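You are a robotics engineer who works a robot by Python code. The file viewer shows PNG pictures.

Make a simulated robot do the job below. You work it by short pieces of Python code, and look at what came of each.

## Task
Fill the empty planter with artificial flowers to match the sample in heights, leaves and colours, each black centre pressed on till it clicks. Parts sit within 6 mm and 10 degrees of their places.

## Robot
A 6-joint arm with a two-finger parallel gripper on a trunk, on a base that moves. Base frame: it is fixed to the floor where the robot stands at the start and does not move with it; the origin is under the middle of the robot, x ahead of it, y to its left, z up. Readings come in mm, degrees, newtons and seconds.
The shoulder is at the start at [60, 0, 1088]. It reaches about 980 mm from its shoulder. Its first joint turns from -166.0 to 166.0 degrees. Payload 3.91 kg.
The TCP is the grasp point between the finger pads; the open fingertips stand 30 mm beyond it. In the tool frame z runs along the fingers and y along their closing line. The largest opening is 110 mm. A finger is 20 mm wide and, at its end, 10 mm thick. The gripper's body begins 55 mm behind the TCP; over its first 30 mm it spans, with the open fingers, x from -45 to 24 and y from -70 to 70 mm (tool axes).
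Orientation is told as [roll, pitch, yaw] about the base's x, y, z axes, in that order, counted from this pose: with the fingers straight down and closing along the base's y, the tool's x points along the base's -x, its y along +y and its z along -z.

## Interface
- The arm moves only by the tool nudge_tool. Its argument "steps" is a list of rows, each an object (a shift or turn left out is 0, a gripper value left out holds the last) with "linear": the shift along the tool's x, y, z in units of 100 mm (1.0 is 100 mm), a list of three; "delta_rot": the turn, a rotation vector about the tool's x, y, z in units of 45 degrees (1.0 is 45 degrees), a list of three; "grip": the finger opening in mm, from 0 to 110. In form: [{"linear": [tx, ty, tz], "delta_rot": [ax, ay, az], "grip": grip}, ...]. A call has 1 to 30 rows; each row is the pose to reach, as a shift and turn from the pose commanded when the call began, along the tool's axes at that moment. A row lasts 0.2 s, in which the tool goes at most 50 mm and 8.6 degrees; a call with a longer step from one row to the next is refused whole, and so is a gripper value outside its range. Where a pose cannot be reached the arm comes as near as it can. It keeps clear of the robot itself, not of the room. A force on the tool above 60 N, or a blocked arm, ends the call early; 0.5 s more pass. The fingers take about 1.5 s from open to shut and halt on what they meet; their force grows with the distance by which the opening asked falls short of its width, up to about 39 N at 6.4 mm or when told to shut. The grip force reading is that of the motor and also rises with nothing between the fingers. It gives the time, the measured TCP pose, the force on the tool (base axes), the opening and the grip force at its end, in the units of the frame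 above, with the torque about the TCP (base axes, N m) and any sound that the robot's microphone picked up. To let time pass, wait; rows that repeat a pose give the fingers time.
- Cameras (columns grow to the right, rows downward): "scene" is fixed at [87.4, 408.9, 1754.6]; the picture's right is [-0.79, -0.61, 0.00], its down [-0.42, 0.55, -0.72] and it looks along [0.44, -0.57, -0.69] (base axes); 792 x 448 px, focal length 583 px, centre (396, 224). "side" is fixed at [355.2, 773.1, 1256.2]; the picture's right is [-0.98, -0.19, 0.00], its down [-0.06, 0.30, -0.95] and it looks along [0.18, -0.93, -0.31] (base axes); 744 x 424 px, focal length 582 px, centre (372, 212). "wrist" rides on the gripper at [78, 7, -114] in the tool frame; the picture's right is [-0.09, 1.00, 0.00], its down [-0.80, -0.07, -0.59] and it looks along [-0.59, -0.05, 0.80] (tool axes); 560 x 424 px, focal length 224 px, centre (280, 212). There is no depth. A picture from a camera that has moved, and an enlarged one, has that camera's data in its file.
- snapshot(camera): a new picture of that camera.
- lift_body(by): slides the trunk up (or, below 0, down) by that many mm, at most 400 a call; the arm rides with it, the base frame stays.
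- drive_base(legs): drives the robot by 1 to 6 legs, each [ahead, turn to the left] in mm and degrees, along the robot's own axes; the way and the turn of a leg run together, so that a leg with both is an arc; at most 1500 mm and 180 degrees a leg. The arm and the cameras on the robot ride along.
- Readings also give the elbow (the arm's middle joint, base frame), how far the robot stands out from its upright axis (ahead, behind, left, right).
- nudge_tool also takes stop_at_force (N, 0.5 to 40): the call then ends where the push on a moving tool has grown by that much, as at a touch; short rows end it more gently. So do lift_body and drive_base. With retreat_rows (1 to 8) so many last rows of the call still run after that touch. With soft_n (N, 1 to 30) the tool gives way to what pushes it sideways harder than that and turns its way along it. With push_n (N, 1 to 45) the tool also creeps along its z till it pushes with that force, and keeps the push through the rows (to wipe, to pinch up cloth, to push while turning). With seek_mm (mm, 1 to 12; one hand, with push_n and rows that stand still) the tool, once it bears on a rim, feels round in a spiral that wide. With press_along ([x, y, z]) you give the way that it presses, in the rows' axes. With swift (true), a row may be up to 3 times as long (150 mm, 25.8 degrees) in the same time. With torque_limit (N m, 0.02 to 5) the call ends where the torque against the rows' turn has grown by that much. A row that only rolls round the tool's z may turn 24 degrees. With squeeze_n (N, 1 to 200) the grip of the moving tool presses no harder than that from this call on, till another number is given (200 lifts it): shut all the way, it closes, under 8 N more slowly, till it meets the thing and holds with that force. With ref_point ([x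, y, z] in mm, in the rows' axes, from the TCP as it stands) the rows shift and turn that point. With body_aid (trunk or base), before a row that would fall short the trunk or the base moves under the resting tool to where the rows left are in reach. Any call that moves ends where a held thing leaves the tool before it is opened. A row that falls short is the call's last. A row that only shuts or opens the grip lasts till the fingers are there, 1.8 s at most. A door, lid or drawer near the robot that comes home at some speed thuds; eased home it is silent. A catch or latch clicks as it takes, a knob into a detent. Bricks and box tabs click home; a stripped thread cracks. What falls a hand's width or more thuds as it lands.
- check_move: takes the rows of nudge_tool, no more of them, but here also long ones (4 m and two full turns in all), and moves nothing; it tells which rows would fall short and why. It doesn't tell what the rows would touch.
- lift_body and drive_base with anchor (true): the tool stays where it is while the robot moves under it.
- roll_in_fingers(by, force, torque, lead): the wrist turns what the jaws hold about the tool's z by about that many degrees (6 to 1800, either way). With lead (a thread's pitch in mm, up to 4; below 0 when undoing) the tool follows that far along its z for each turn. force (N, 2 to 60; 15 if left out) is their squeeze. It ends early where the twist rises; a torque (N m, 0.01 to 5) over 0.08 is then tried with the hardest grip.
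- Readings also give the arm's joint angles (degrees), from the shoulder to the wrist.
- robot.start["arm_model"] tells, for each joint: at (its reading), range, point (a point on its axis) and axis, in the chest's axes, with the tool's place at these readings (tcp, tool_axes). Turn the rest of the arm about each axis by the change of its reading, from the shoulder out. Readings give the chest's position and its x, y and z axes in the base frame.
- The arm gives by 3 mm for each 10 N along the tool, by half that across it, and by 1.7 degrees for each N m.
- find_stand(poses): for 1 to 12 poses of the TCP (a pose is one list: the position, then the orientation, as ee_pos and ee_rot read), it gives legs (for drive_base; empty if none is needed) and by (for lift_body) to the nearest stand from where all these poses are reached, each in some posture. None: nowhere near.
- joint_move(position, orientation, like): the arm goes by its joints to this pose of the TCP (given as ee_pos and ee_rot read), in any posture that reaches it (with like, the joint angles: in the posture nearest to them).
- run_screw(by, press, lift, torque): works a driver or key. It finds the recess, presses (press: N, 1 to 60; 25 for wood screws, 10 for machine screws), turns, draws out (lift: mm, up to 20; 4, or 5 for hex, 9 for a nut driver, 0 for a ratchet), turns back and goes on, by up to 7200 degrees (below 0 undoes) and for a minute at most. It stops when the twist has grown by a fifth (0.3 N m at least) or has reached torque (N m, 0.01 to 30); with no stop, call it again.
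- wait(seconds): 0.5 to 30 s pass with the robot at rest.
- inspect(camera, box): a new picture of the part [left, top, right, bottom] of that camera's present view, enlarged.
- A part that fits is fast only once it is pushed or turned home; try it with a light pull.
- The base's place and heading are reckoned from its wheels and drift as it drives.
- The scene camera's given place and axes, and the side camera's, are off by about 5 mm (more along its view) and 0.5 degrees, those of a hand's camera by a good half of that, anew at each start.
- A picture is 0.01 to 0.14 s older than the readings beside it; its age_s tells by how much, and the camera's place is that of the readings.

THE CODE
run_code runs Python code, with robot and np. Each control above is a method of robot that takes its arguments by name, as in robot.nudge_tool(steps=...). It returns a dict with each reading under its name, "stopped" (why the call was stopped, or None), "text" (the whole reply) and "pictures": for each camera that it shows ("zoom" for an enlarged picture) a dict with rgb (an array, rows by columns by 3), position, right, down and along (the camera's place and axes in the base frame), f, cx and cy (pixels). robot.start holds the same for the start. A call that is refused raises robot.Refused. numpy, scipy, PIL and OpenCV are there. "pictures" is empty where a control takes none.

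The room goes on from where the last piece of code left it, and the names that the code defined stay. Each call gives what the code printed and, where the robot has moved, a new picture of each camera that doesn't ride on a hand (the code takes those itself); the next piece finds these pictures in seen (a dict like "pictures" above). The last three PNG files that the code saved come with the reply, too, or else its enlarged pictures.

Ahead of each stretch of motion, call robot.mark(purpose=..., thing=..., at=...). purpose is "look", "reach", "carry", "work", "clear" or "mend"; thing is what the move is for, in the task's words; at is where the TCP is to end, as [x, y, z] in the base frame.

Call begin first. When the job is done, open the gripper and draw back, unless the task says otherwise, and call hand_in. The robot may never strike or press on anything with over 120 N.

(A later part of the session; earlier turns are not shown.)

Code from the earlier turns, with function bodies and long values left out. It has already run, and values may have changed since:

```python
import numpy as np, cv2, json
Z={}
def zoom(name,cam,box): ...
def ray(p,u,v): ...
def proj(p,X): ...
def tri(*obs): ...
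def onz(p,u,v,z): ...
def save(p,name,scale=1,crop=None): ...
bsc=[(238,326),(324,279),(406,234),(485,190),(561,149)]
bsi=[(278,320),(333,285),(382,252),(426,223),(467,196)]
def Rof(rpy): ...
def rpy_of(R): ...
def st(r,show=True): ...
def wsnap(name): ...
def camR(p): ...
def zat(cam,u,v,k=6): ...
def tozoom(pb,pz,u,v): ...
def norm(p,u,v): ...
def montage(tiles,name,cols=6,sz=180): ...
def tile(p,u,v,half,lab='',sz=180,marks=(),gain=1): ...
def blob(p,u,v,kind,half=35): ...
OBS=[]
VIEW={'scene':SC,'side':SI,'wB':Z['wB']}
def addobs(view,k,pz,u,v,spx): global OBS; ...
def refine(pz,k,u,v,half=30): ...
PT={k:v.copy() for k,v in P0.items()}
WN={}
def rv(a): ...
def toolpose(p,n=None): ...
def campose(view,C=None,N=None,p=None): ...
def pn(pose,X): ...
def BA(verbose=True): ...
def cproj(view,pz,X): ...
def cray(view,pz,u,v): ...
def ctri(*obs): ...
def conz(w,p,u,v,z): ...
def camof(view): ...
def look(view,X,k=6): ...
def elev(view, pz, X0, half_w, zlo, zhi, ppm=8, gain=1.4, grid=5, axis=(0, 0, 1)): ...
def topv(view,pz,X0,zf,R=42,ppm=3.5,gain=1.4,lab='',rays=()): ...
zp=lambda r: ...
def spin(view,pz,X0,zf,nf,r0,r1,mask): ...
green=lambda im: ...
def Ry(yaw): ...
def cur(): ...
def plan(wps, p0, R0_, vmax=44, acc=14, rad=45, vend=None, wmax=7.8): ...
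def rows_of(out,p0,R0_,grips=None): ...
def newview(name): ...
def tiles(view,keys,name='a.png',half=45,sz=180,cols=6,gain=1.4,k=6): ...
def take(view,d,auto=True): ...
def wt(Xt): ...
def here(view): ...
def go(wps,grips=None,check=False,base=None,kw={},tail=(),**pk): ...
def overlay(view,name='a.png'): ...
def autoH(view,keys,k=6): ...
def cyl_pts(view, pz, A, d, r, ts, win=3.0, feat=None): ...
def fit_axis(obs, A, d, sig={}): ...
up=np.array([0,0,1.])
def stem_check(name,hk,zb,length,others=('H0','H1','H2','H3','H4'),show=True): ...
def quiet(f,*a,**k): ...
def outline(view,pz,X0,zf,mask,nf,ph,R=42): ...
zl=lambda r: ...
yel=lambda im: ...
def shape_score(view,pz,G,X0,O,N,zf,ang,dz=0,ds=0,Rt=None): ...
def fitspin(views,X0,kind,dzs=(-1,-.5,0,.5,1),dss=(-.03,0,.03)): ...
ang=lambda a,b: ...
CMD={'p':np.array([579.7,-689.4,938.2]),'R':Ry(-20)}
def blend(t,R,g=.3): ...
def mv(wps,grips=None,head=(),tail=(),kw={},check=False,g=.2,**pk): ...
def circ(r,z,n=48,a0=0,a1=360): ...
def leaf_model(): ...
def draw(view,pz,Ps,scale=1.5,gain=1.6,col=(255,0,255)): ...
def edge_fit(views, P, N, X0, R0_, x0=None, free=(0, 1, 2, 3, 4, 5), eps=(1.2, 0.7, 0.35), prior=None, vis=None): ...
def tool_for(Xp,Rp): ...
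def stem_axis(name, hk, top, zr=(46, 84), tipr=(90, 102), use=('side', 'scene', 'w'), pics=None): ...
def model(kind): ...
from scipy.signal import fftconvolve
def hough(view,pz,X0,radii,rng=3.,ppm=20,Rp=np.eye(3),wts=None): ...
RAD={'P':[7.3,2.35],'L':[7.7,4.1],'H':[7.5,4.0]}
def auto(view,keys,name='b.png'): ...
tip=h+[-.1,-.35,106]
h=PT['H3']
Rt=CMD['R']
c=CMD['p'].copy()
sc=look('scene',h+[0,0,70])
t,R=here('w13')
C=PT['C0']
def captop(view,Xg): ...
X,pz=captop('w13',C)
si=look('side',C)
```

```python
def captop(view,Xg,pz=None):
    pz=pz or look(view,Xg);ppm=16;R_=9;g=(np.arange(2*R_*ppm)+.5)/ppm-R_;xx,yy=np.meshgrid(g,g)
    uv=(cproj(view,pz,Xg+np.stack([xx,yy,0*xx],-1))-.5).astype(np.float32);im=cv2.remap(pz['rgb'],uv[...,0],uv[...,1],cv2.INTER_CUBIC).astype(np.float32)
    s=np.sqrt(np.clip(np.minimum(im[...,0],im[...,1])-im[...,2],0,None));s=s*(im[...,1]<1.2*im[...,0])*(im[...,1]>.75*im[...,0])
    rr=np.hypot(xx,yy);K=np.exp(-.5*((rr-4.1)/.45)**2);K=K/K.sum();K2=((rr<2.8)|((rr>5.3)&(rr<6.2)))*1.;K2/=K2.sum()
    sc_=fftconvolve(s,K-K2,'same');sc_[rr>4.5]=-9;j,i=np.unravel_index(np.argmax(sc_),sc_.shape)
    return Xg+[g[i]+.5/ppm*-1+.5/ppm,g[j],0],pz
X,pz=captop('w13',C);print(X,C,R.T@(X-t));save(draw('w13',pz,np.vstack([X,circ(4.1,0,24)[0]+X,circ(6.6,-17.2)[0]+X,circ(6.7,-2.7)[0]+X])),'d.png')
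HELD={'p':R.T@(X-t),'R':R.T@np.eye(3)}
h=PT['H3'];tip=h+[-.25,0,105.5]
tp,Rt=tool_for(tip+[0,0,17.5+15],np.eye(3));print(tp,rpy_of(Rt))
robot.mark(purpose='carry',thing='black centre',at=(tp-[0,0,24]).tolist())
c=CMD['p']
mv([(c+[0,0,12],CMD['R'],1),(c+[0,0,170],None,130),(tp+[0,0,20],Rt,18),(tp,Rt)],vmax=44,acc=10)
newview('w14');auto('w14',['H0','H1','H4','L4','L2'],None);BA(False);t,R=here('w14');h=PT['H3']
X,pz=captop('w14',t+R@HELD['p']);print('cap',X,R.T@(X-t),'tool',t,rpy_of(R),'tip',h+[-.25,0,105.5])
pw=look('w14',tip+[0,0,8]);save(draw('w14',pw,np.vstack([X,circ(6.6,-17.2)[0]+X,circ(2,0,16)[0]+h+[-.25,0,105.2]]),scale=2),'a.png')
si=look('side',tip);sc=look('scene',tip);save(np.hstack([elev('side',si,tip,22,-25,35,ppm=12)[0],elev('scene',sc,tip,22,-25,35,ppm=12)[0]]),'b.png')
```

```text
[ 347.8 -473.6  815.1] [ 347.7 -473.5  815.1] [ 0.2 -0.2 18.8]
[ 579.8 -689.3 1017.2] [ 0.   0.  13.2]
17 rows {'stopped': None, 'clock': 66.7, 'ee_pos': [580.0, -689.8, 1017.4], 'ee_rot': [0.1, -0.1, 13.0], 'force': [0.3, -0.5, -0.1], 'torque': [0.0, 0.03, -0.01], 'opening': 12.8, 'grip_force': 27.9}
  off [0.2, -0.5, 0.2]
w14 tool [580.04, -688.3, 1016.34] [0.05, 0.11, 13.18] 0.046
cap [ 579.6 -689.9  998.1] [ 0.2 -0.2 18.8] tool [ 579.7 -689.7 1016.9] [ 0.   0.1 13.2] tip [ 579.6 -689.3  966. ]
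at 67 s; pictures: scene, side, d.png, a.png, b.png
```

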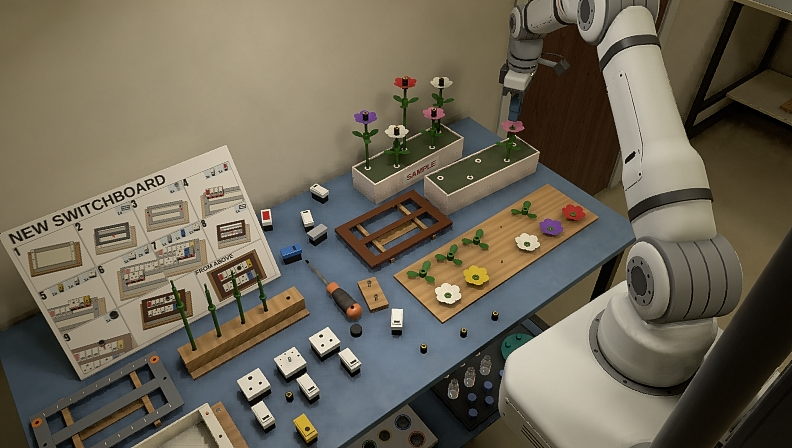

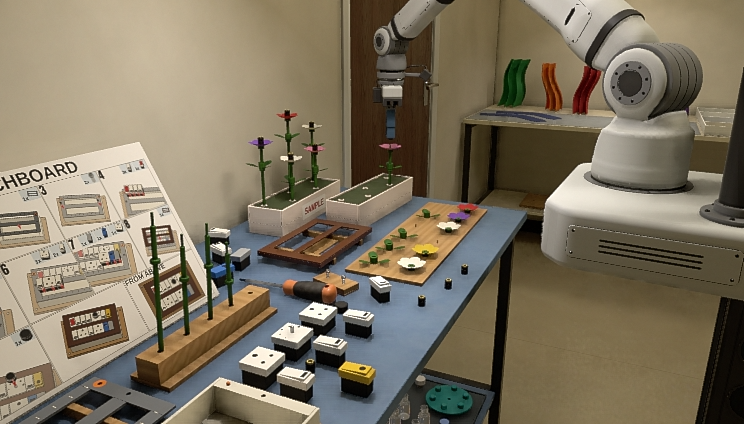

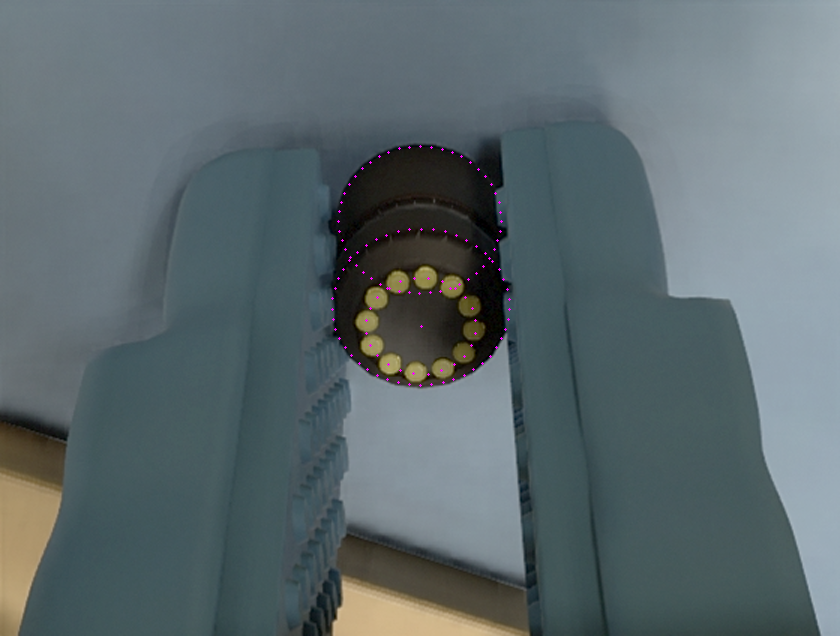

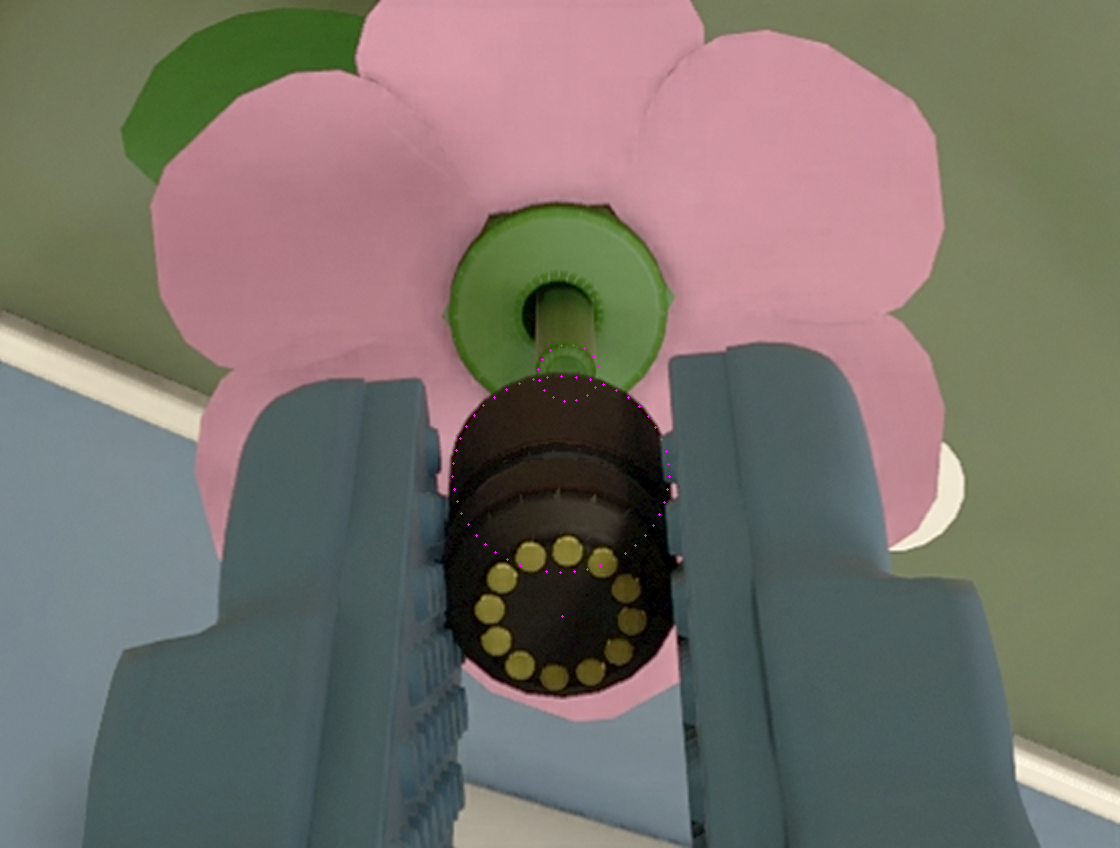

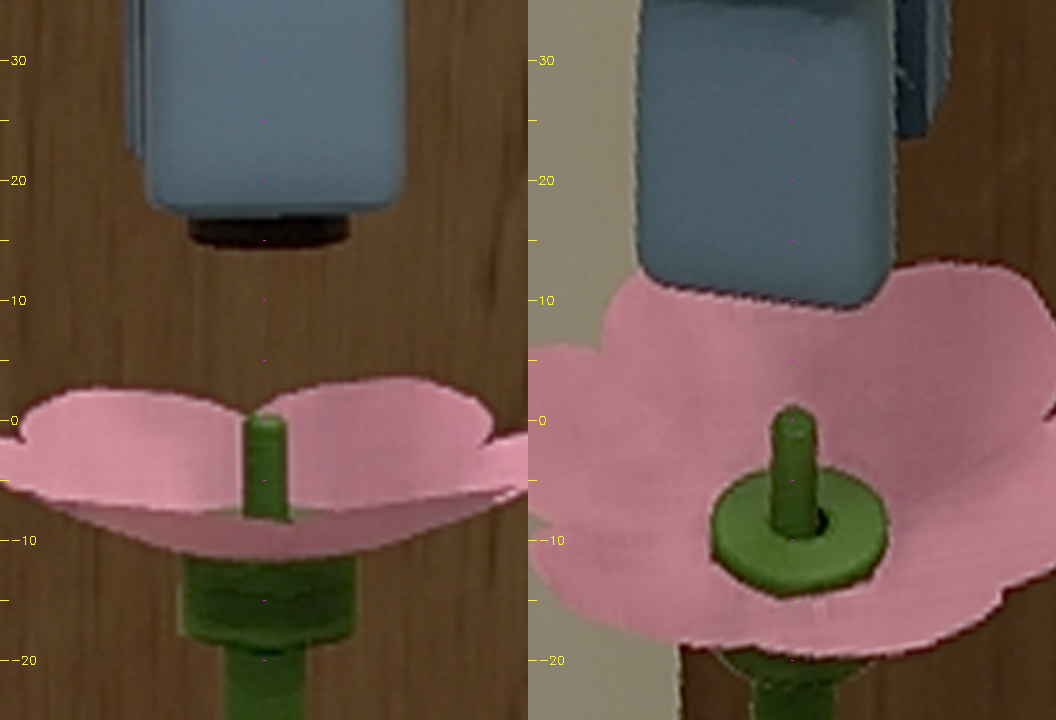

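```python
robot.mark(purpose='work',thing='black centre',at=(tp-[0,0,24]).tolist())
c=CMD['p']+[.15,.55,0];Rt=CMD['R'];z0=t[2]
r=mv([(c+[0,0,-6],Rt,2),(c+[0,0,-27],Rt)],vmax=3.5,acc=2,kw=dict(stop_at_force=8));print(r['text']);print('went',z0-r['ee_pos'][2])
newview('w15');save(look('w15',tip,5),'a.png',1.5);si=look('side',tip);save(elev('side',si,tip,30,-30,20,ppm=12)[0],'b.png')
```

```text
10 rows {'stopped': None, 'clock': 68.9, 'ee_pos': [579.3, -689.4, 994.2], 'ee_rot': [-0.1, 0.0, 13.0], 'force': [0.3, 0.6, 7.1], 'torque': [-0.01, 0.04, 0.0], 'opening': 12.8, 'grip_force': 27.2}
  + heard snap
  off [-0.7, -0.6, 4.0]
clock: 68.9
ee_pos: [579.3, -689.4, 994.2]
ee_rot: [-0.1, 0.0, 13.0]
force: [0.3, 0.6, 7.1]
torque: [-0.01, 0.04, 0.0]
opening: 12.8
grip_force: 27.2
joint angles: [25.9, 54.2, 0.0, 71.0, 0.0, 54.7, -56.9]
elbow: [345.4, -463.9, 1381.7]
joints allow a turn about the tool's z of: [230.0, -110.0]
trunk travel left (down, up): [-603.0, 7.0]
robot x, y, heading: [38.8, -206.0, -18.0]
stands out: [719.0, 260.0, 263.0, 353.0]
chest position: [39.6, -206.2, 1178.0]
chest axes: [[0.9513, -0.3082, 0.0002], [0.3082, 0.9513, -0.0002], [-0.0002, 0.0002, 1.0]]
heard: snap
went 22.67545626779031
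w15 tool [579.21, -689.43, 993.0] [-0.05, 0.0, 13.11] 0.026
at 69 s; pictures: scene, side, a.png, b.png
```

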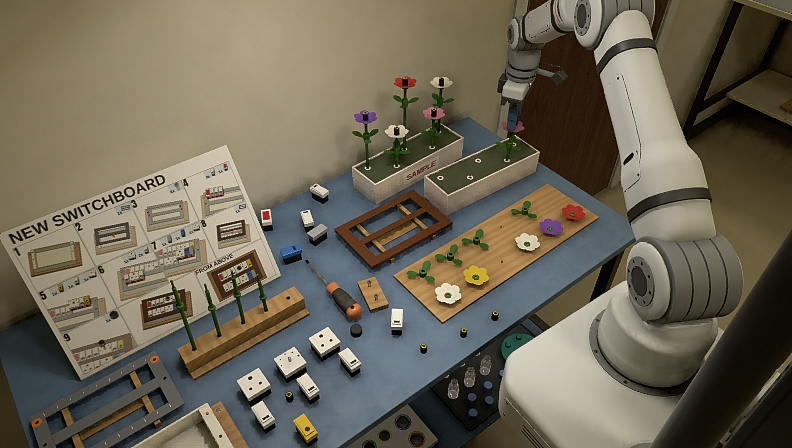

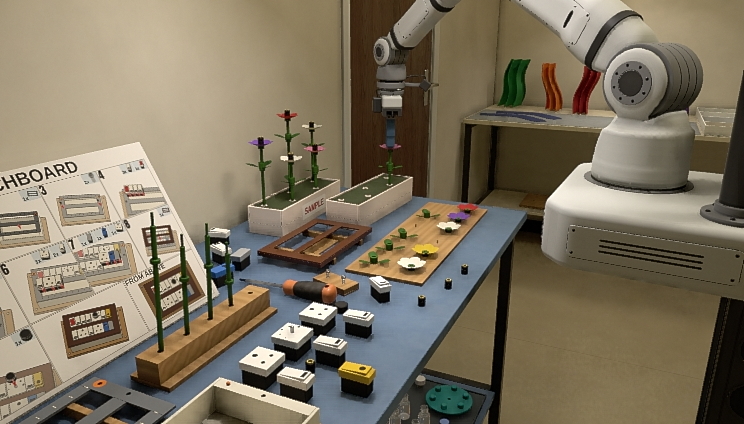

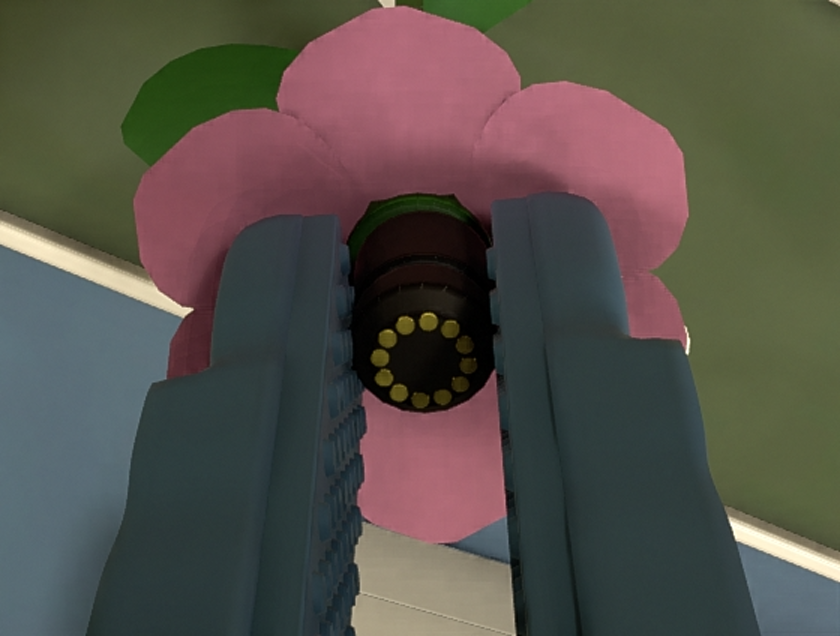

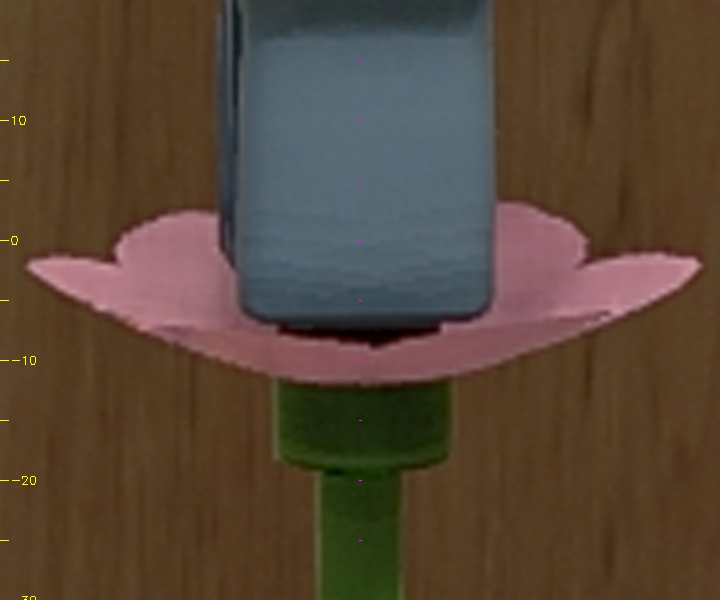

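```python
c=CMD['p'].copy();Rt=CMD['R'];si0=si
r=mv([(c+[0,0,5.5],Rt)],vmax=2.5,acc=2,tail=[None],g=0)
si=look('side',tip-[0,0,30]);save(np.hstack([elev('side',si0,tip,30,-70,20,ppm=10)[0],elev('side',si,tip,30,-70,20,ppm=10)[0]]),'b.png')
```

```text
5 rows {'stopped': None, 'clock': 70.1, 'ee_pos': [581.4, -688.5, 995.2], 'ee_rot': [0.1, 0.0, 13.0], 'force': [-0.4, -0.2, 0.0], 'torque': [-0.04, 0.03, 0.04], 'opening': 12.8, 'grip_force': 27.8}
  off [1.4, 0.3, -0.5]
at 70 s; pictures: scene, side, b.png
```

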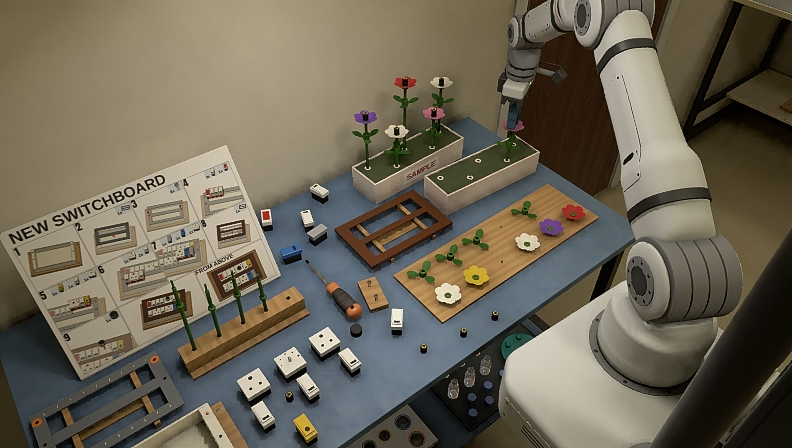

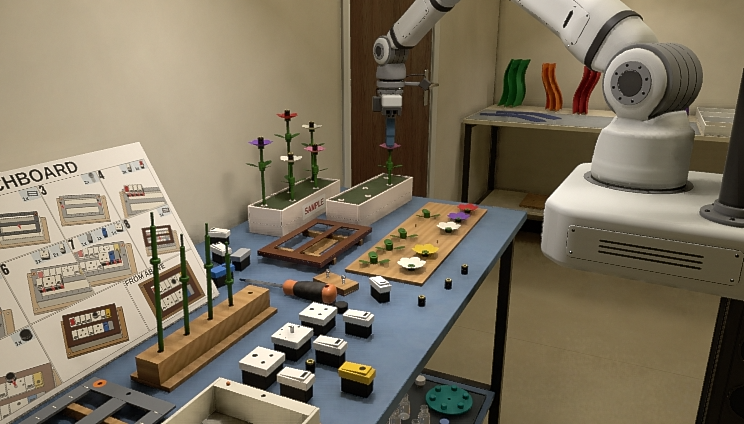

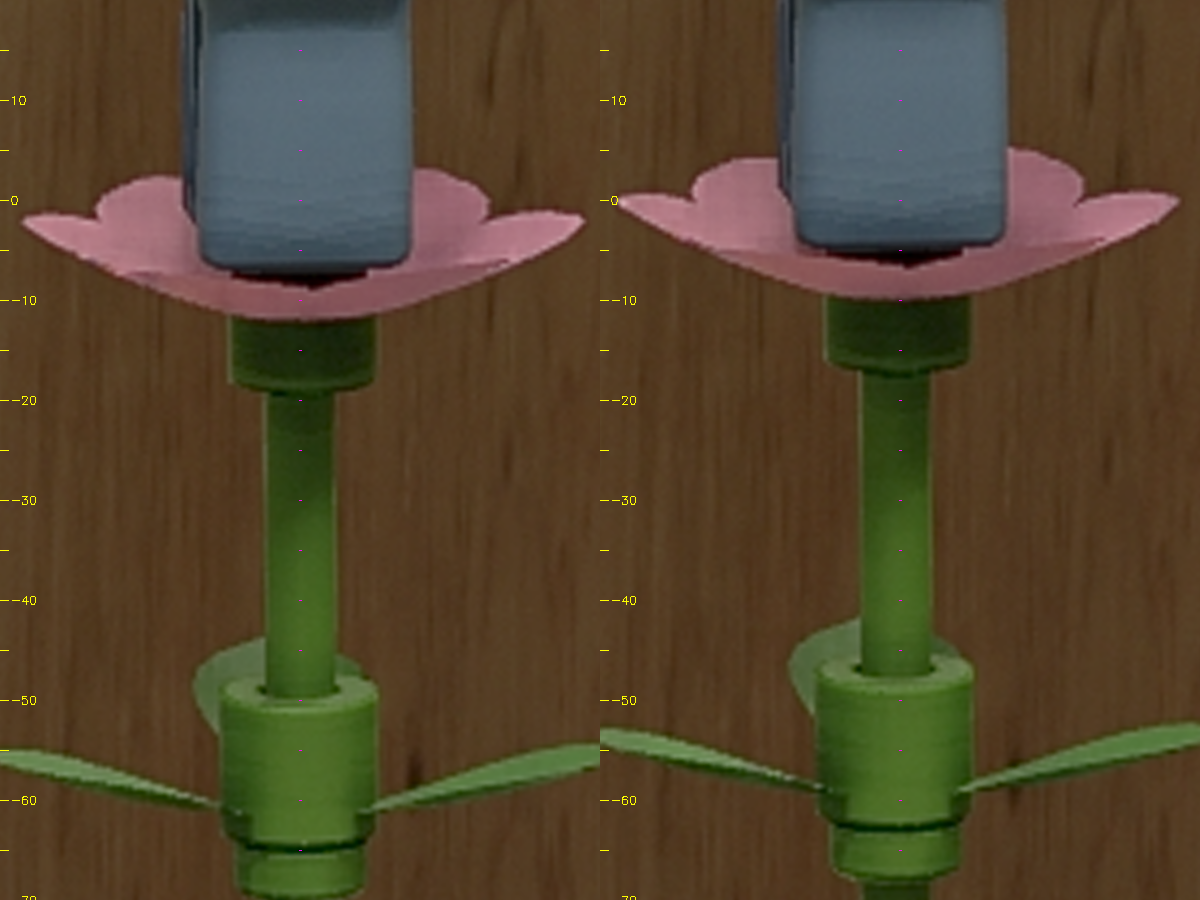

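```python
RB={}
for k in range(4):
    RB[k]=ctri(('scene',Z['rack_sc'],*bsc[k]),('side',Z['rack_si'],*bsi[k]))[0];T=PT['T%d'%k];d=(T-RB[k])/np.linalg.norm(T-RB[k]);print(k,T,RB[k],d*57.3)
def stem_grasp(k,yaw=-74,depth=55):
    T=PT['T%d'%k];d=(T-RB[k])/np.linalg.norm(T-RB[k]);ax=np.cross(up,d);Rg=rv(np.degrees(ax))@Ry(yaw);return T-d*(depth-30),Rg,d
c=CMD['p'].copy();Rt=CMD['R']
robot.mark(purpose='clear',thing='black centre',at=(c+[0,0,40]).tolist())
mv([(c+[0,0,-2.2],Rt)],vmax=3,acc=3,tail=[20],g=0)
g_,Rg,d=stem_grasp(3);c=CMD['p'].copy()
robot.mark(purpose='reach',thing='short stem',at=g_.tolist())
mv([(c+[0,0,16],Rt,1),(c+[0,0,60],None,40),(g_+d*140,Rg,60),(g_+d*66,Rg,1),(g_,Rg)],grips=[(1.3,28)],vmax=47,acc=12,tail=[0],kw=dict(squeeze_n=28))
newview('w16');pf=zat('wrist',280,185,3);save((255*(pf['rgb']/255.)**(1/1.6)).astype(np.uint8),'a.png',1.2);save(look('side',PT['T3']-[0,0,25],5),'b.png')
si=look('side',h+[0,0,70]);save(elev('side',si,h,45,-10,125,ppm=6)[0],'c.png')
```

```text
0 [ 753.4  137.9 1033.7] [760.7 143.6 839.2] [-2.1 -1.7 57.2]
1 [744.8  90.1 988.7] [748.6  94.9 838.3] [-1.4 -1.8 57.3]
2 [732.2  41.7 988.8] [736.  47. 839.] [-1.4 -2.  57.2]
3 [723.9  -2.5 943.8] [724.4  -1.9 838.4] [-0.3 -0.4 57.3]
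3 rows {'stopped': None, 'clock': 71.1, 'ee_pos': [580.4, -688.8, 994.1], 'ee_rot': [0.1, 0.1, 13.0], 'force': [-0.7, -0.1, 1.7], 'torque': [0.01, -0.01, -0.01], 'opening': 19.5, 'grip_force': 0.0}
  off [0.4, 0.0, 0.6]
27 rows {'stopped': None, 'clock': 77.6, 'ee_pos': [724.4, -3.0, 919.2], 'ee_rot': [0.6, 0.3, -74.0], 'force': [-0.4, -0.1, 1.0], 'torque': [-0.03, 0.06, -0.03], 'opening': 6.1, 'grip_force': 28.3}
  off [0.4, -0.6, 0.4]
w16 tool [724.3, -2.65, 919.33] [0.44, 0.16, -73.93] 0.046
at 78 s; pictures: scene, side, a.png, b.png, c.png
```

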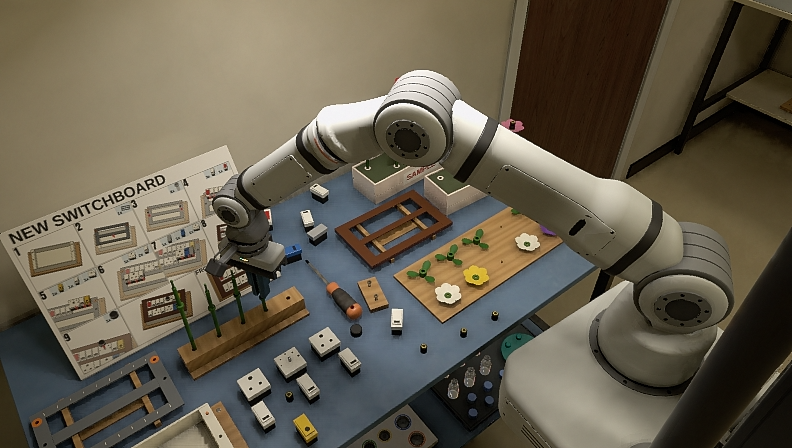

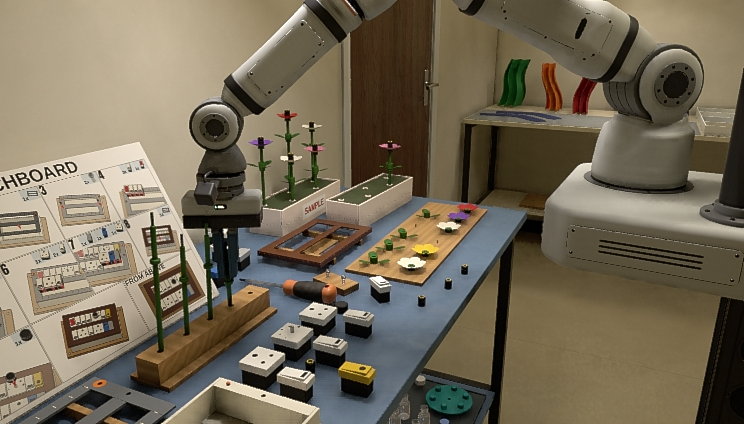

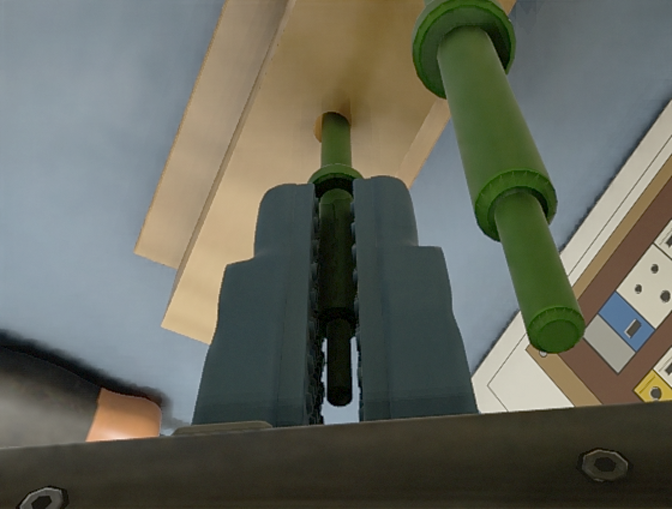

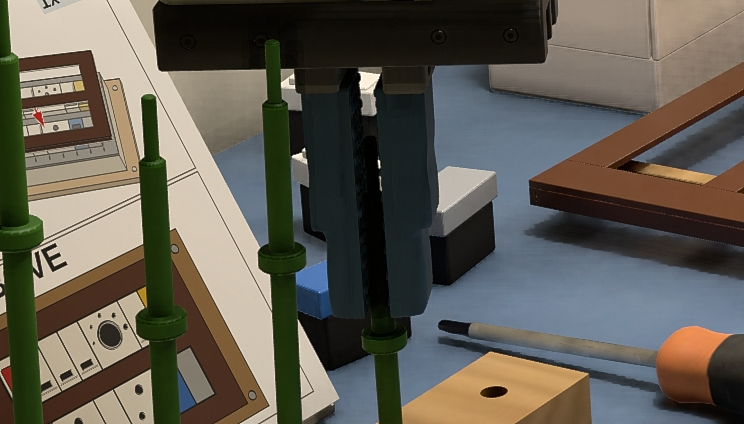

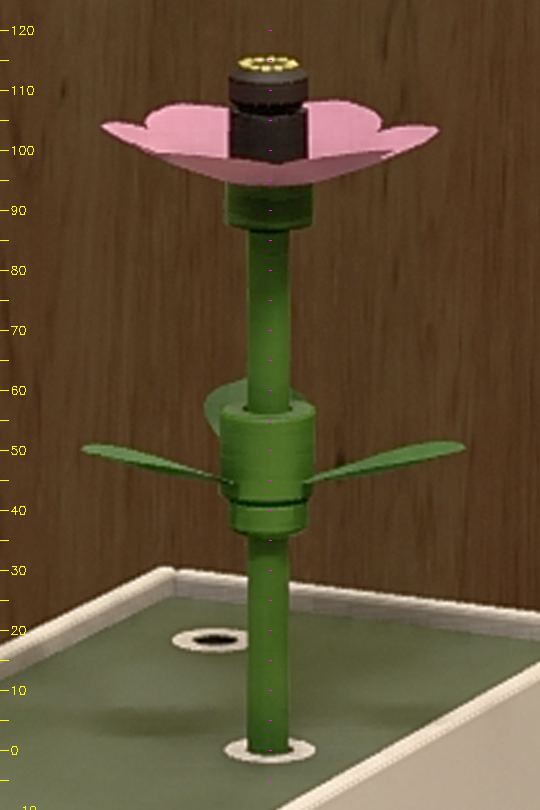

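```python
def carry_stem(hk,zb,yaw,zc,name,others,length):
    h=PT[hk];c=CMD['p'].copy();d=-CMD['R'][:,2]
    robot.mark(purpose='carry',thing=THING,at=[h[0],h[1],h[2]+zb-32])
    top=c+d*(zc-c[2]);hv=h+[0,0,zb+6]
    mv([(c+d*45,CMD['R'],1),(top,None,min(60,zc-c[2]-45)),([h[0],h[1],zc],Ry(yaw),max(min(45,zc-hv[2]-12),5)),(hv,Ry(yaw))],vmax=47,acc=12)
    return stem_check(name,hk,zb,length,others)
def autoH(view,keys): auto(view,keys,None)
THING='short stem'
A,d=carry_stem('H1',112.3,-14,1025,'w17',('H0','H2','L1','L2','L4'),62)
```

```text
21 rows {'stopped': None, 'clock': 82.2, 'ee_pos': [615.4, -573.7, 979.7], 'ee_rot': [0.0, 0.1, -14.1], 'force': [0.0, 0.4, -0.6], 'torque': [0.02, -0.02, 0.0], 'opening': 6.1, 'grip_force': 28.8}
  off [-0.4, 1.3, 0.9]
w17 tool [614.9, -572.99, 978.99] [0.01, 0.15, -13.93] 0.039
scene [0.17, 0.09, 0.14, 0.01, -0.01, 0.04, 0.08, -2.79, -0.04, 0.13] w 6.77
side [-0.04, 0.01, -0.16, -0.09, -0.09, -0.04, -0.02, -0.02, 0.03, 0.0] w 7.2
w17 [0.02, -0.03, -0.01, -0.01, -0.06, -0.04, 0.01, -0.02, 0.01, 0.01] w 7.1
bottom [614.99, -575.05, 868.59] lean [-0.27, 0.6, 57.3] in tool [ -1.2  -0.5 112.3] [  0.7  -0.  -57.3] hole-bottom [0.87, 0.04, -8.52] tool [ 614.8 -573.4  980.9] [ -0.6   0.3 -14. ]
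at 82 s; pictures: scene, side, a.png, b.png, c.png
```

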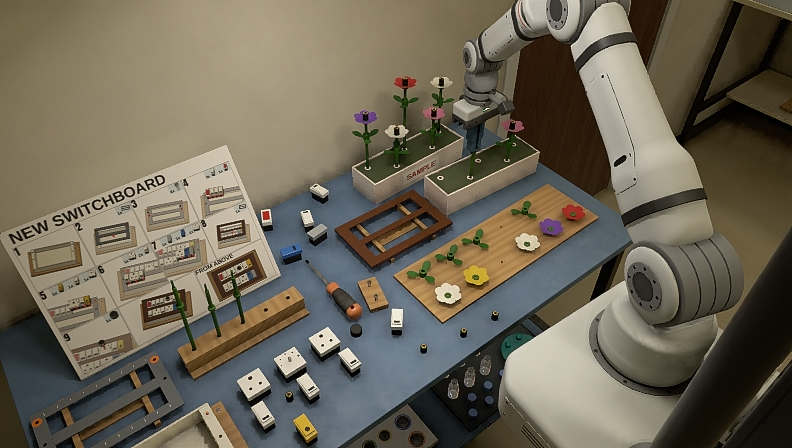

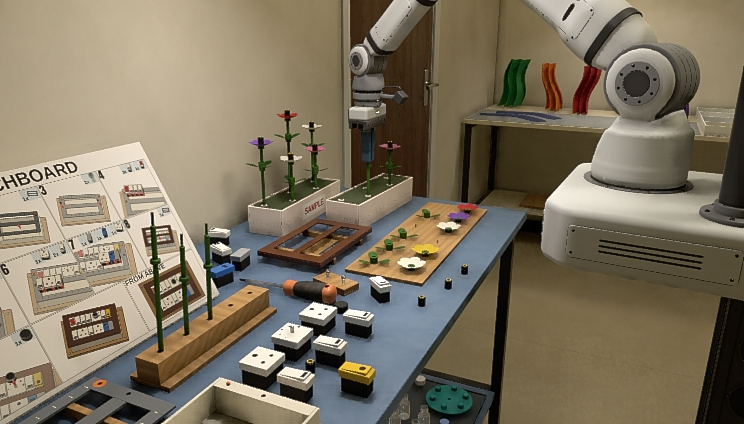

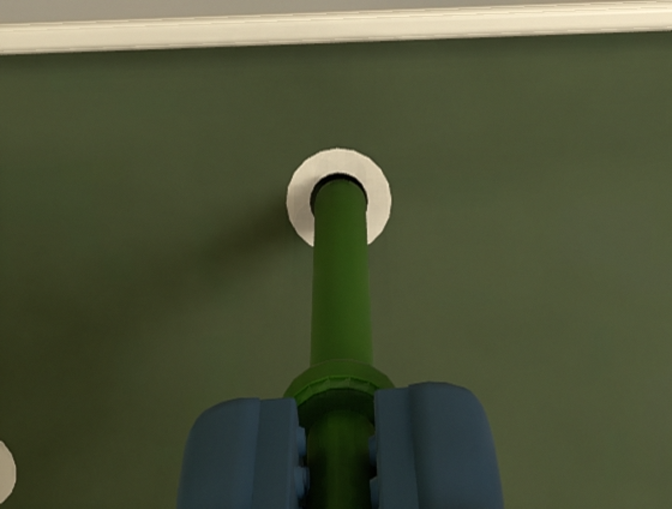

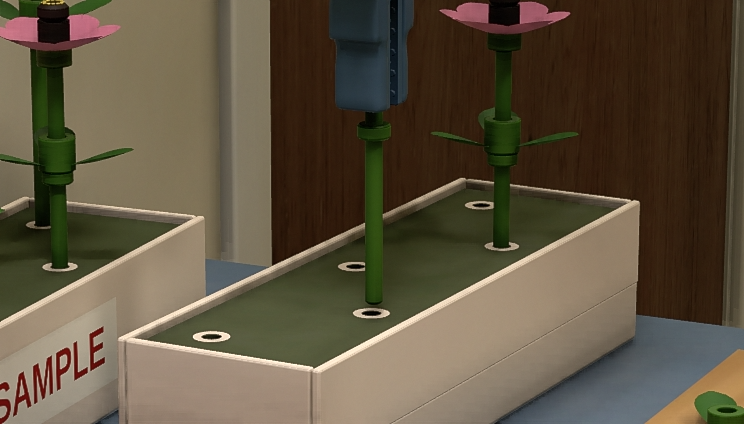

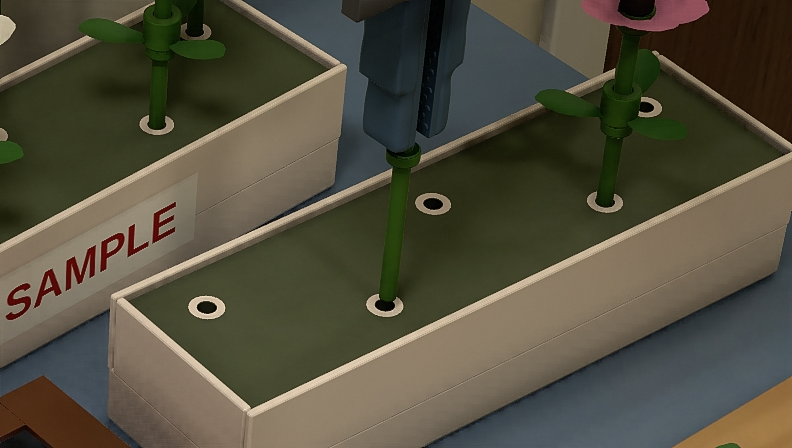

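```python
def inview(view,X,m=12):
    p=VIEW[view];u,v=cproj(view,p,X);return (X-p['position'])@p['along']>30 and m<u<560-m and m<v<232-0.028*(u-120)-6
def auto(view,keys,name=None,minq=.25):
    tl=[];global OBS
    for key in keys:
        OBS=[o for o in OBS if not(o[0]==view and o[1]==key)]
        if view not in('scene','side') and not inview(view,PT[key]): print(key,'out',end=' ');continue
        pz=look(view,PT[key]);ppm=pz['f']/((PT[key]-pz['position'])@pz['along'])
        if key[0]=='C': X,_=captop(view,PT[key],pz);s=1
        else:
            dz=np.array([0,0,0 if key[0]=='H' else .3]);X,s=hough(view,pz,PT[key]-dz,RAD[key[0]]);X=X+dz
        uu,vv=cproj(view,pz,X);print(key,np.round((X-PT[key])[:2],1).tolist(),round(s,2),end=' ')
        if s>minq: addobs(view,key,pz,uu,vv,max(.6,.07*ppm))
        tl.append(tile(pz,uu,vv,10*ppm,key,marks=[(uu,vv)],gain=1.4))
    print()
    if name: montage(tl,name)
WN['w17']=np.zeros(6);auto('w17',['H0','H1','H2','H3','H4','L1','L2','L4'],'d.png');BA()
def stem_meas(name,hk,zb,length):
    h=PT[hk];t,R=here(name);A=t+R@np.array([0,0,zb]);d=-R[:,2]
    si=look('side',A+[0,0,length/2],6 if length<110 else 5);sc=look('scene',A+[0,0,length/2]);w=look(name,A+[0,0,length/3],6)
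    for it in range(2):
        ob=cyl_pts('side',si,A,d,3.5,np.linspace(4,length,10))+cyl_pts('scene',sc,A,d,3.5,np.linspace(4,length-6,10))+cyl_pts(name,w,A,d,3.5,np.linspace(8,length-14,10))
        A,d=fit_axis(ob,A,d) if it else quiet(fit_axis,ob,A,d)
    print('bottom',np.round(A,2).tolist(),'lean',np.round(d*57.3,2).tolist(),'in tool',R.T@(A-t),R.T@d*57.3,'hole-bottom',np.round(h-A,2).tolist(),'tool',t,rpy_of(R),'cmd',CMD['p'])
    save(w,'a.png',1.2);save(np.hstack([elev('side',si,h,14,-8,40,ppm=14)[0],elev('scene',sc,h,14,-8,40,ppm=14)[0]]),'b.png');return A,d
A,d=stem_meas('w17','H1',112.3,62)
```

```text
H0 [-0.5, 1.3] 1.98 H1 [-0.5, 1.2] 1.5 H2 [-0.4, 1.2] 1.98 H3 [-0.3, 1.0] 1.53 H4 [-3.0, 2.8] 0.36 L1 out L2 out L4 out 
cost 102.8 144
scene [2.16, 2.04, -2.05, 0.01, -0.31, -0.24, 0.09]
side [-2.67, -0.48, 2.06, 0.08, 0.28, -0.12, -0.07]
wrist [-2.71, -0.72, 0.41, -0.02, 0.26, 0.27, 0.09]
G [-4.75, -2.0, -0.17]
w17 [0.38, -1.13, -0.22, -0.03, -0.08, 0.12]
w3 [-0.1, 0.31, -0.44, 0.02, 0.05, 0.05]
w4 [-0.27, 0.08, 1.13, -0.02, 0.02, 0.03]
w5 [-0.36, 0.72, -0.05, 0.06, -0.02, -0.01]
w7 [0.25, -0.52, -0.46, -0.03, -0.03, -0.08]
w8 [0.76, -0.41, 0.56, -0.02, 0.04, -0.03]
w9 [-0.86, 1.4, -0.45, 0.06, 0.01, -0.0]
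wB [0.26, 0.38, -0.61, 0.04, 0.06, 0.08]
[('w1', 'P0', [-1.1, 2.7]), ('w17', 'H3', [-0.7, -3.2]), ('w17', 'H4', [1.7, 19.2])]
scene [0.03, 0.1, 0.03, -0.05, 0.05, 0.05, -0.02, 0.03, 0.05, 0.18] w 6.75
side [0.0, 0.03, -0.09, -0.09, -0.07, -0.09, 0.01, 0.01, 0.04, -0.18] w 7.25
w17 [0.02, -0.0, -0.01, -0.01, -0.03, -0.09, 0.01, -0.04, 0.01, 0.0] w 7.05
bottom [614.83, -574.38, 866.47] lean [-0.11, 0.04, 57.3] in tool [  0.2  -0.4 112.3] [  0.2   0.  -57.3] hole-bottom [0.97, -0.5, -6.02] tool [ 615.3 -574.1  978.8] [ -0.    0.1 -13.8] cmd [ 615.7 -574.7  979. ]
at 82 s; pictures: d.png, a.png, b.png
```

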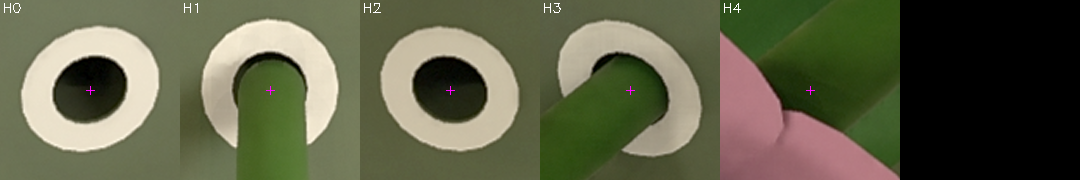

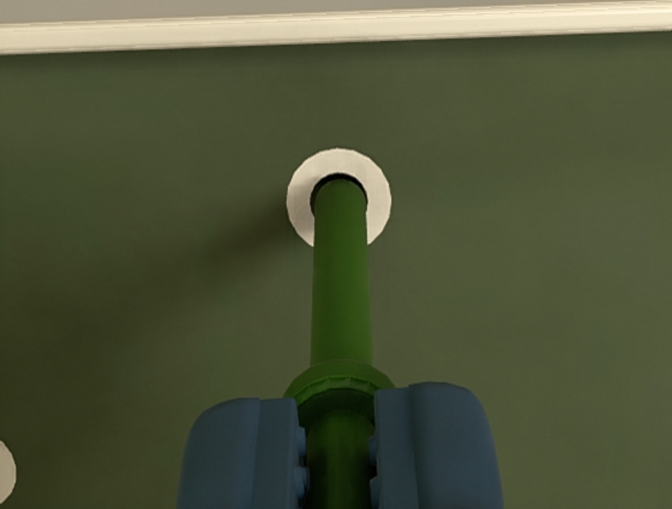

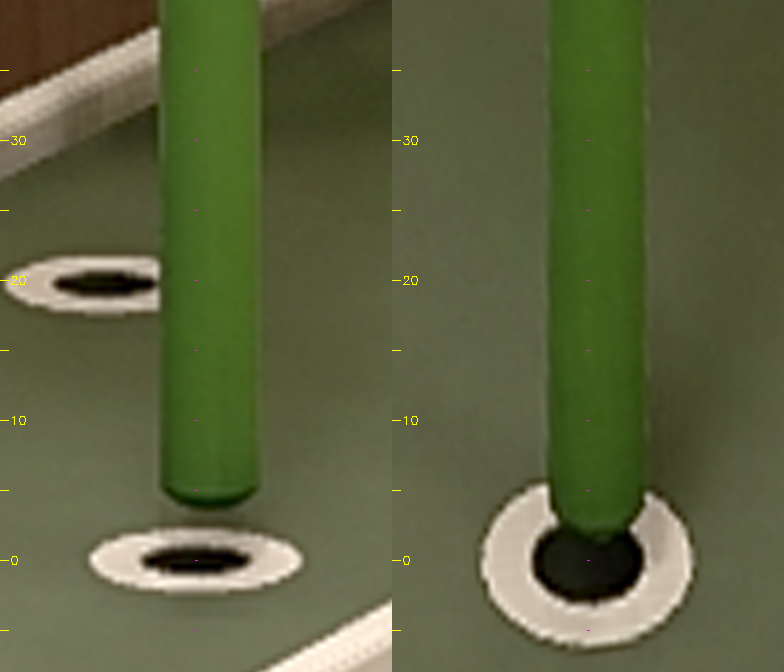

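```python
OBS=[o for o in OBS if not(o[0]=='w17' and o[1] in('H4','H3'))];auto.__defaults__=(None,.9);BA(False)
A,d=quiet(stem_meas,'w17','H1',112.3,62);h=PT['H1'];print(h-A)
def insert_stem(hk,A,gap):
    h=PT[hk];dl=np.r_[(h-A)[:2],0];c=CMD['p']+dl;Rt=CMD['R']
    robot.mark(purpose='work',thing=THING,at=(c-[0,0,gap+32]).tolist())
    return mv([(c+[0,0,-1.5],Rt,.7),(c+[0,0,-gap-33.5],Rt)],vmax=4.8,acc=1.6,kw=dict(stop_at_force=6))
insert_stem('H1',A,4.7)
si=look('side',h+[0,0,60]);save(elev('side',si,h,20,-10,70,ppm=8)[0],'a.png');save(np.zeros((4,4,3),np.uint8),'b.png')
```

```text
[ 1.  -0.6 -6.2]
12 rows {'stopped': None, 'clock': 84.8, 'ee_pos': [616.8, -574.8, 942.0], 'ee_rot': [0.0, 0.1, -14.1], 'force': [-1.0, 0.7, 1.9], 'torque': [-0.02, 0.0, 0.0], 'opening': 6.1, 'grip_force': 28.7}
  off [0.1, 0.5, 1.2]
at 85 s; pictures: scene, side, a.png
```

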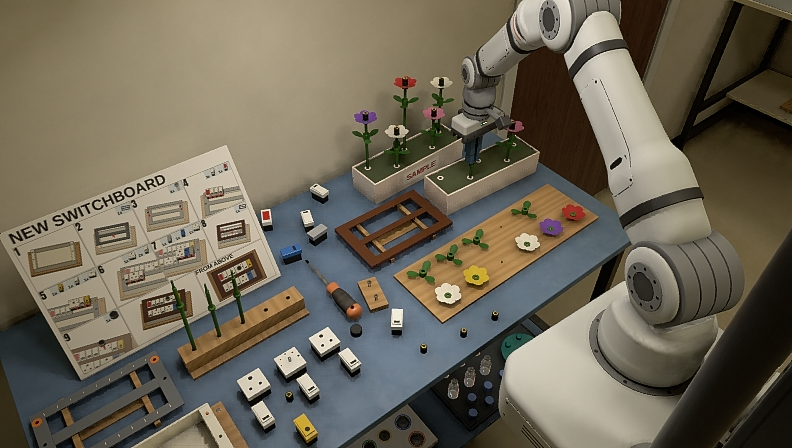

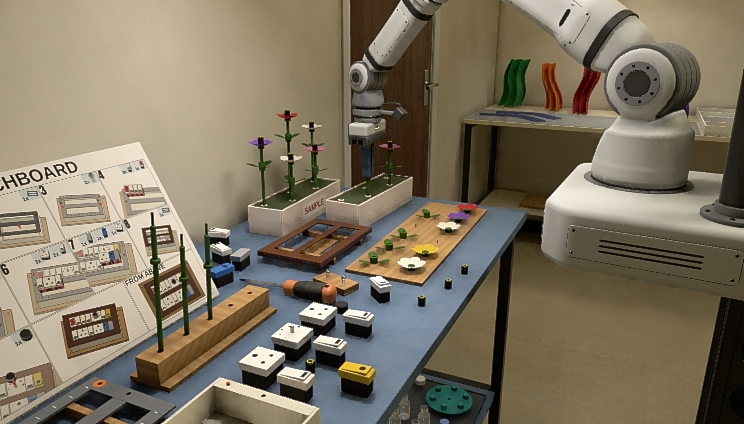

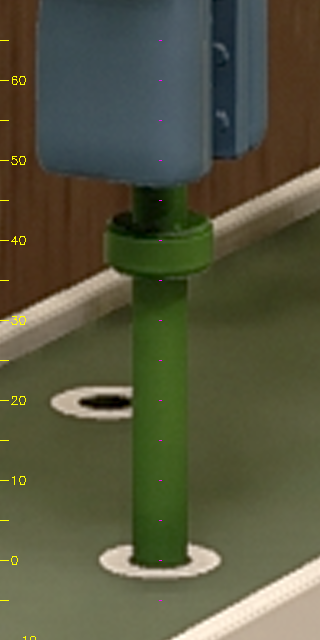

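```python
def to_leaf(lk,yaw,name,feats,rise=66):
    L=PT[lk];c=CMD['p'].copy();Rt=CMD['R']
    robot.mark(purpose='reach',thing='leaves',at=(L+[0,0,25]).tolist())
    mv([(c+[0,0,rise-6],Rt,1),(c+[0,0,rise+24],None,28),(L+[0,0,140],Ry(yaw),60),(L+[0,0,45],Ry(yaw),1),(L+[0,0,25.6],Ry(yaw))],head=[22],vmax=44,acc=11)
    newview(name);WN[name]=np.zeros(6);auto(name,feats,'b.png');BA(False);t,R=here(name);L=PT[lk];print('tool',t,rpy_of(R),'hub in tool',R.T@(L-t),'cmd',CMD['p'])
    save(draw(name,look(name,L,4),np.vstack([circ(7.7,-.3)[0]+L,circ(4.1,-.3)[0]+L])),'a.png');return t,R
t,R=to_leaf('L2',-14,'w18',['L1','L2','L4','P1','P3','P4'])
```

```text
17 rows {'stopped': None, 'clock': 89.0, 'ee_pos': [510.4, -445.2, 846.4], 'ee_rot': [0.0, 0.0, -14.1], 'force': [0.5, -0.6, 2.0], 'torque': [-0.07, -0.02, -0.01], 'opening': 22.2, 'grip_force': 0.1}
  off [0.1, -1.1, 0.9]
w18 tool [511.12, -443.27, 846.53] [0.04, -0.03, -14.04] 0.029
L1 [1.1, 1.6] 1.75 L2 [1.8, 0.9] 1.41 L4 [0.6, 0.7] 1.57 P1 [0.8, 1.4] 1.69 P3 [0.6, 1.1] 1.87 P4 out 
tool [ 510.5 -444.3  845.9] [ -0.1   0.  -14. ] hub in tool [-0.1  0.3 25.9] cmd [ 510.3 -444.3  845.7]
at 89 s; pictures: scene, side, b.png, a.png
```

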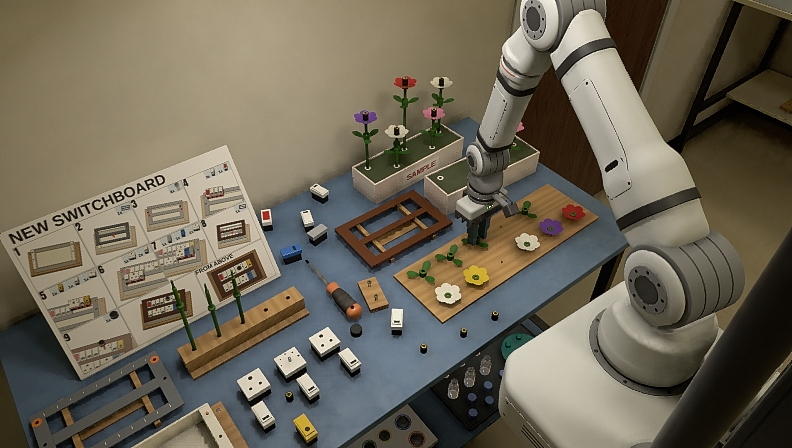

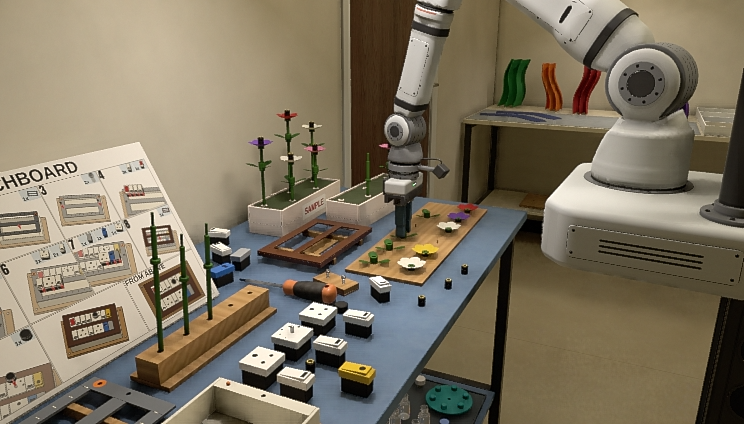

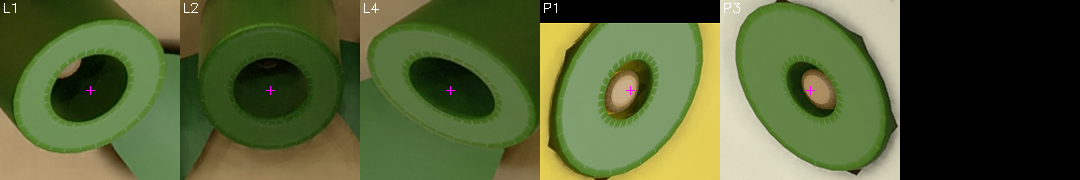

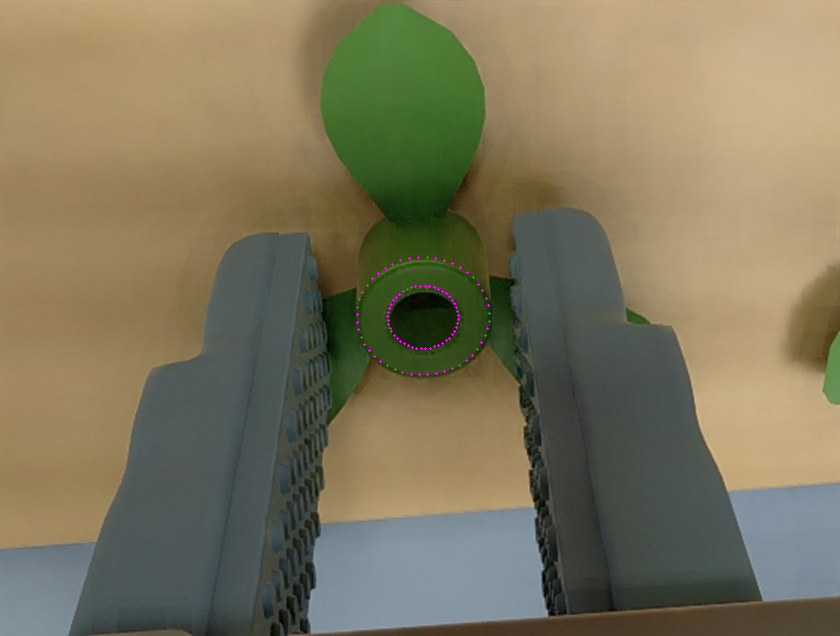

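```python
OBS=[o for o in OBS if not(o[0]=='w18' and o[1]=='L2')];BA(False);t,R=here('w18');L=PT['L2']
LP,LNn=leaf_model();c1,n1=circ(7.6,-.3);c2,n2=circ(4.1,-.4);LM=(np.vstack([LP,c1,c2]),np.vstack([LNn,n1,n2]))
def leaf_pose(name,X0,R0_,tilts=(0,3),out=True):
    t,R=here(name);views=[(name,look(name,X0+R0_[:,2]*-5,3.6)),('side',look('side',X0)),('scene',look('scene',X0))]
    X,Rm,s,x=max((edge_fit(views,*LM,X0,R0_,x0=np.r_[0,0,0,R[:,1]*a]) for a in tilts),key=lambda r:r[2])
    print('leaf',X,x,round(s,2),'axis',Rm[:,2]*57.3,'in tool',R.T@(X-t),R.T@Rm[:,2]*57.3)
    if out:
        for (v,p),n in zip(views,'abc'): save(draw(v,p,X+LM[0]@Rm.T,scale=1.2),n+'.png')
    return X,Rm
X,Rm=leaf_pose('w18',L,rv([0,0,46]));print(t,L)
X1,Rm1=leaf_pose('w18',PT['L1'],rv([0,0,46]),out=False)
```

```text
leaf [ 510.9 -443.8  821.4] [ 0.6  0.2  1.4 -1.   2.6 -0.1] 1.2 axis [ 2.6  1.  57.2] in tool [-0.3  0.5 24.7] [ -2.3   1.6 -57.2]
[ 510.6 -444.3  846.1] [ 510.4 -444.1  820. ]
leaf [ 529.3 -366.5  820.4] [-0.2 -0.2  0.3 -0.  -0.7  0. ] 2.0 axis [-0.7  0.  57.3] in tool [ 0.6 80.  25.7] [  0.7  -0.2 -57.3]
at 89 s; pictures: a.png, b.png, c.png
```

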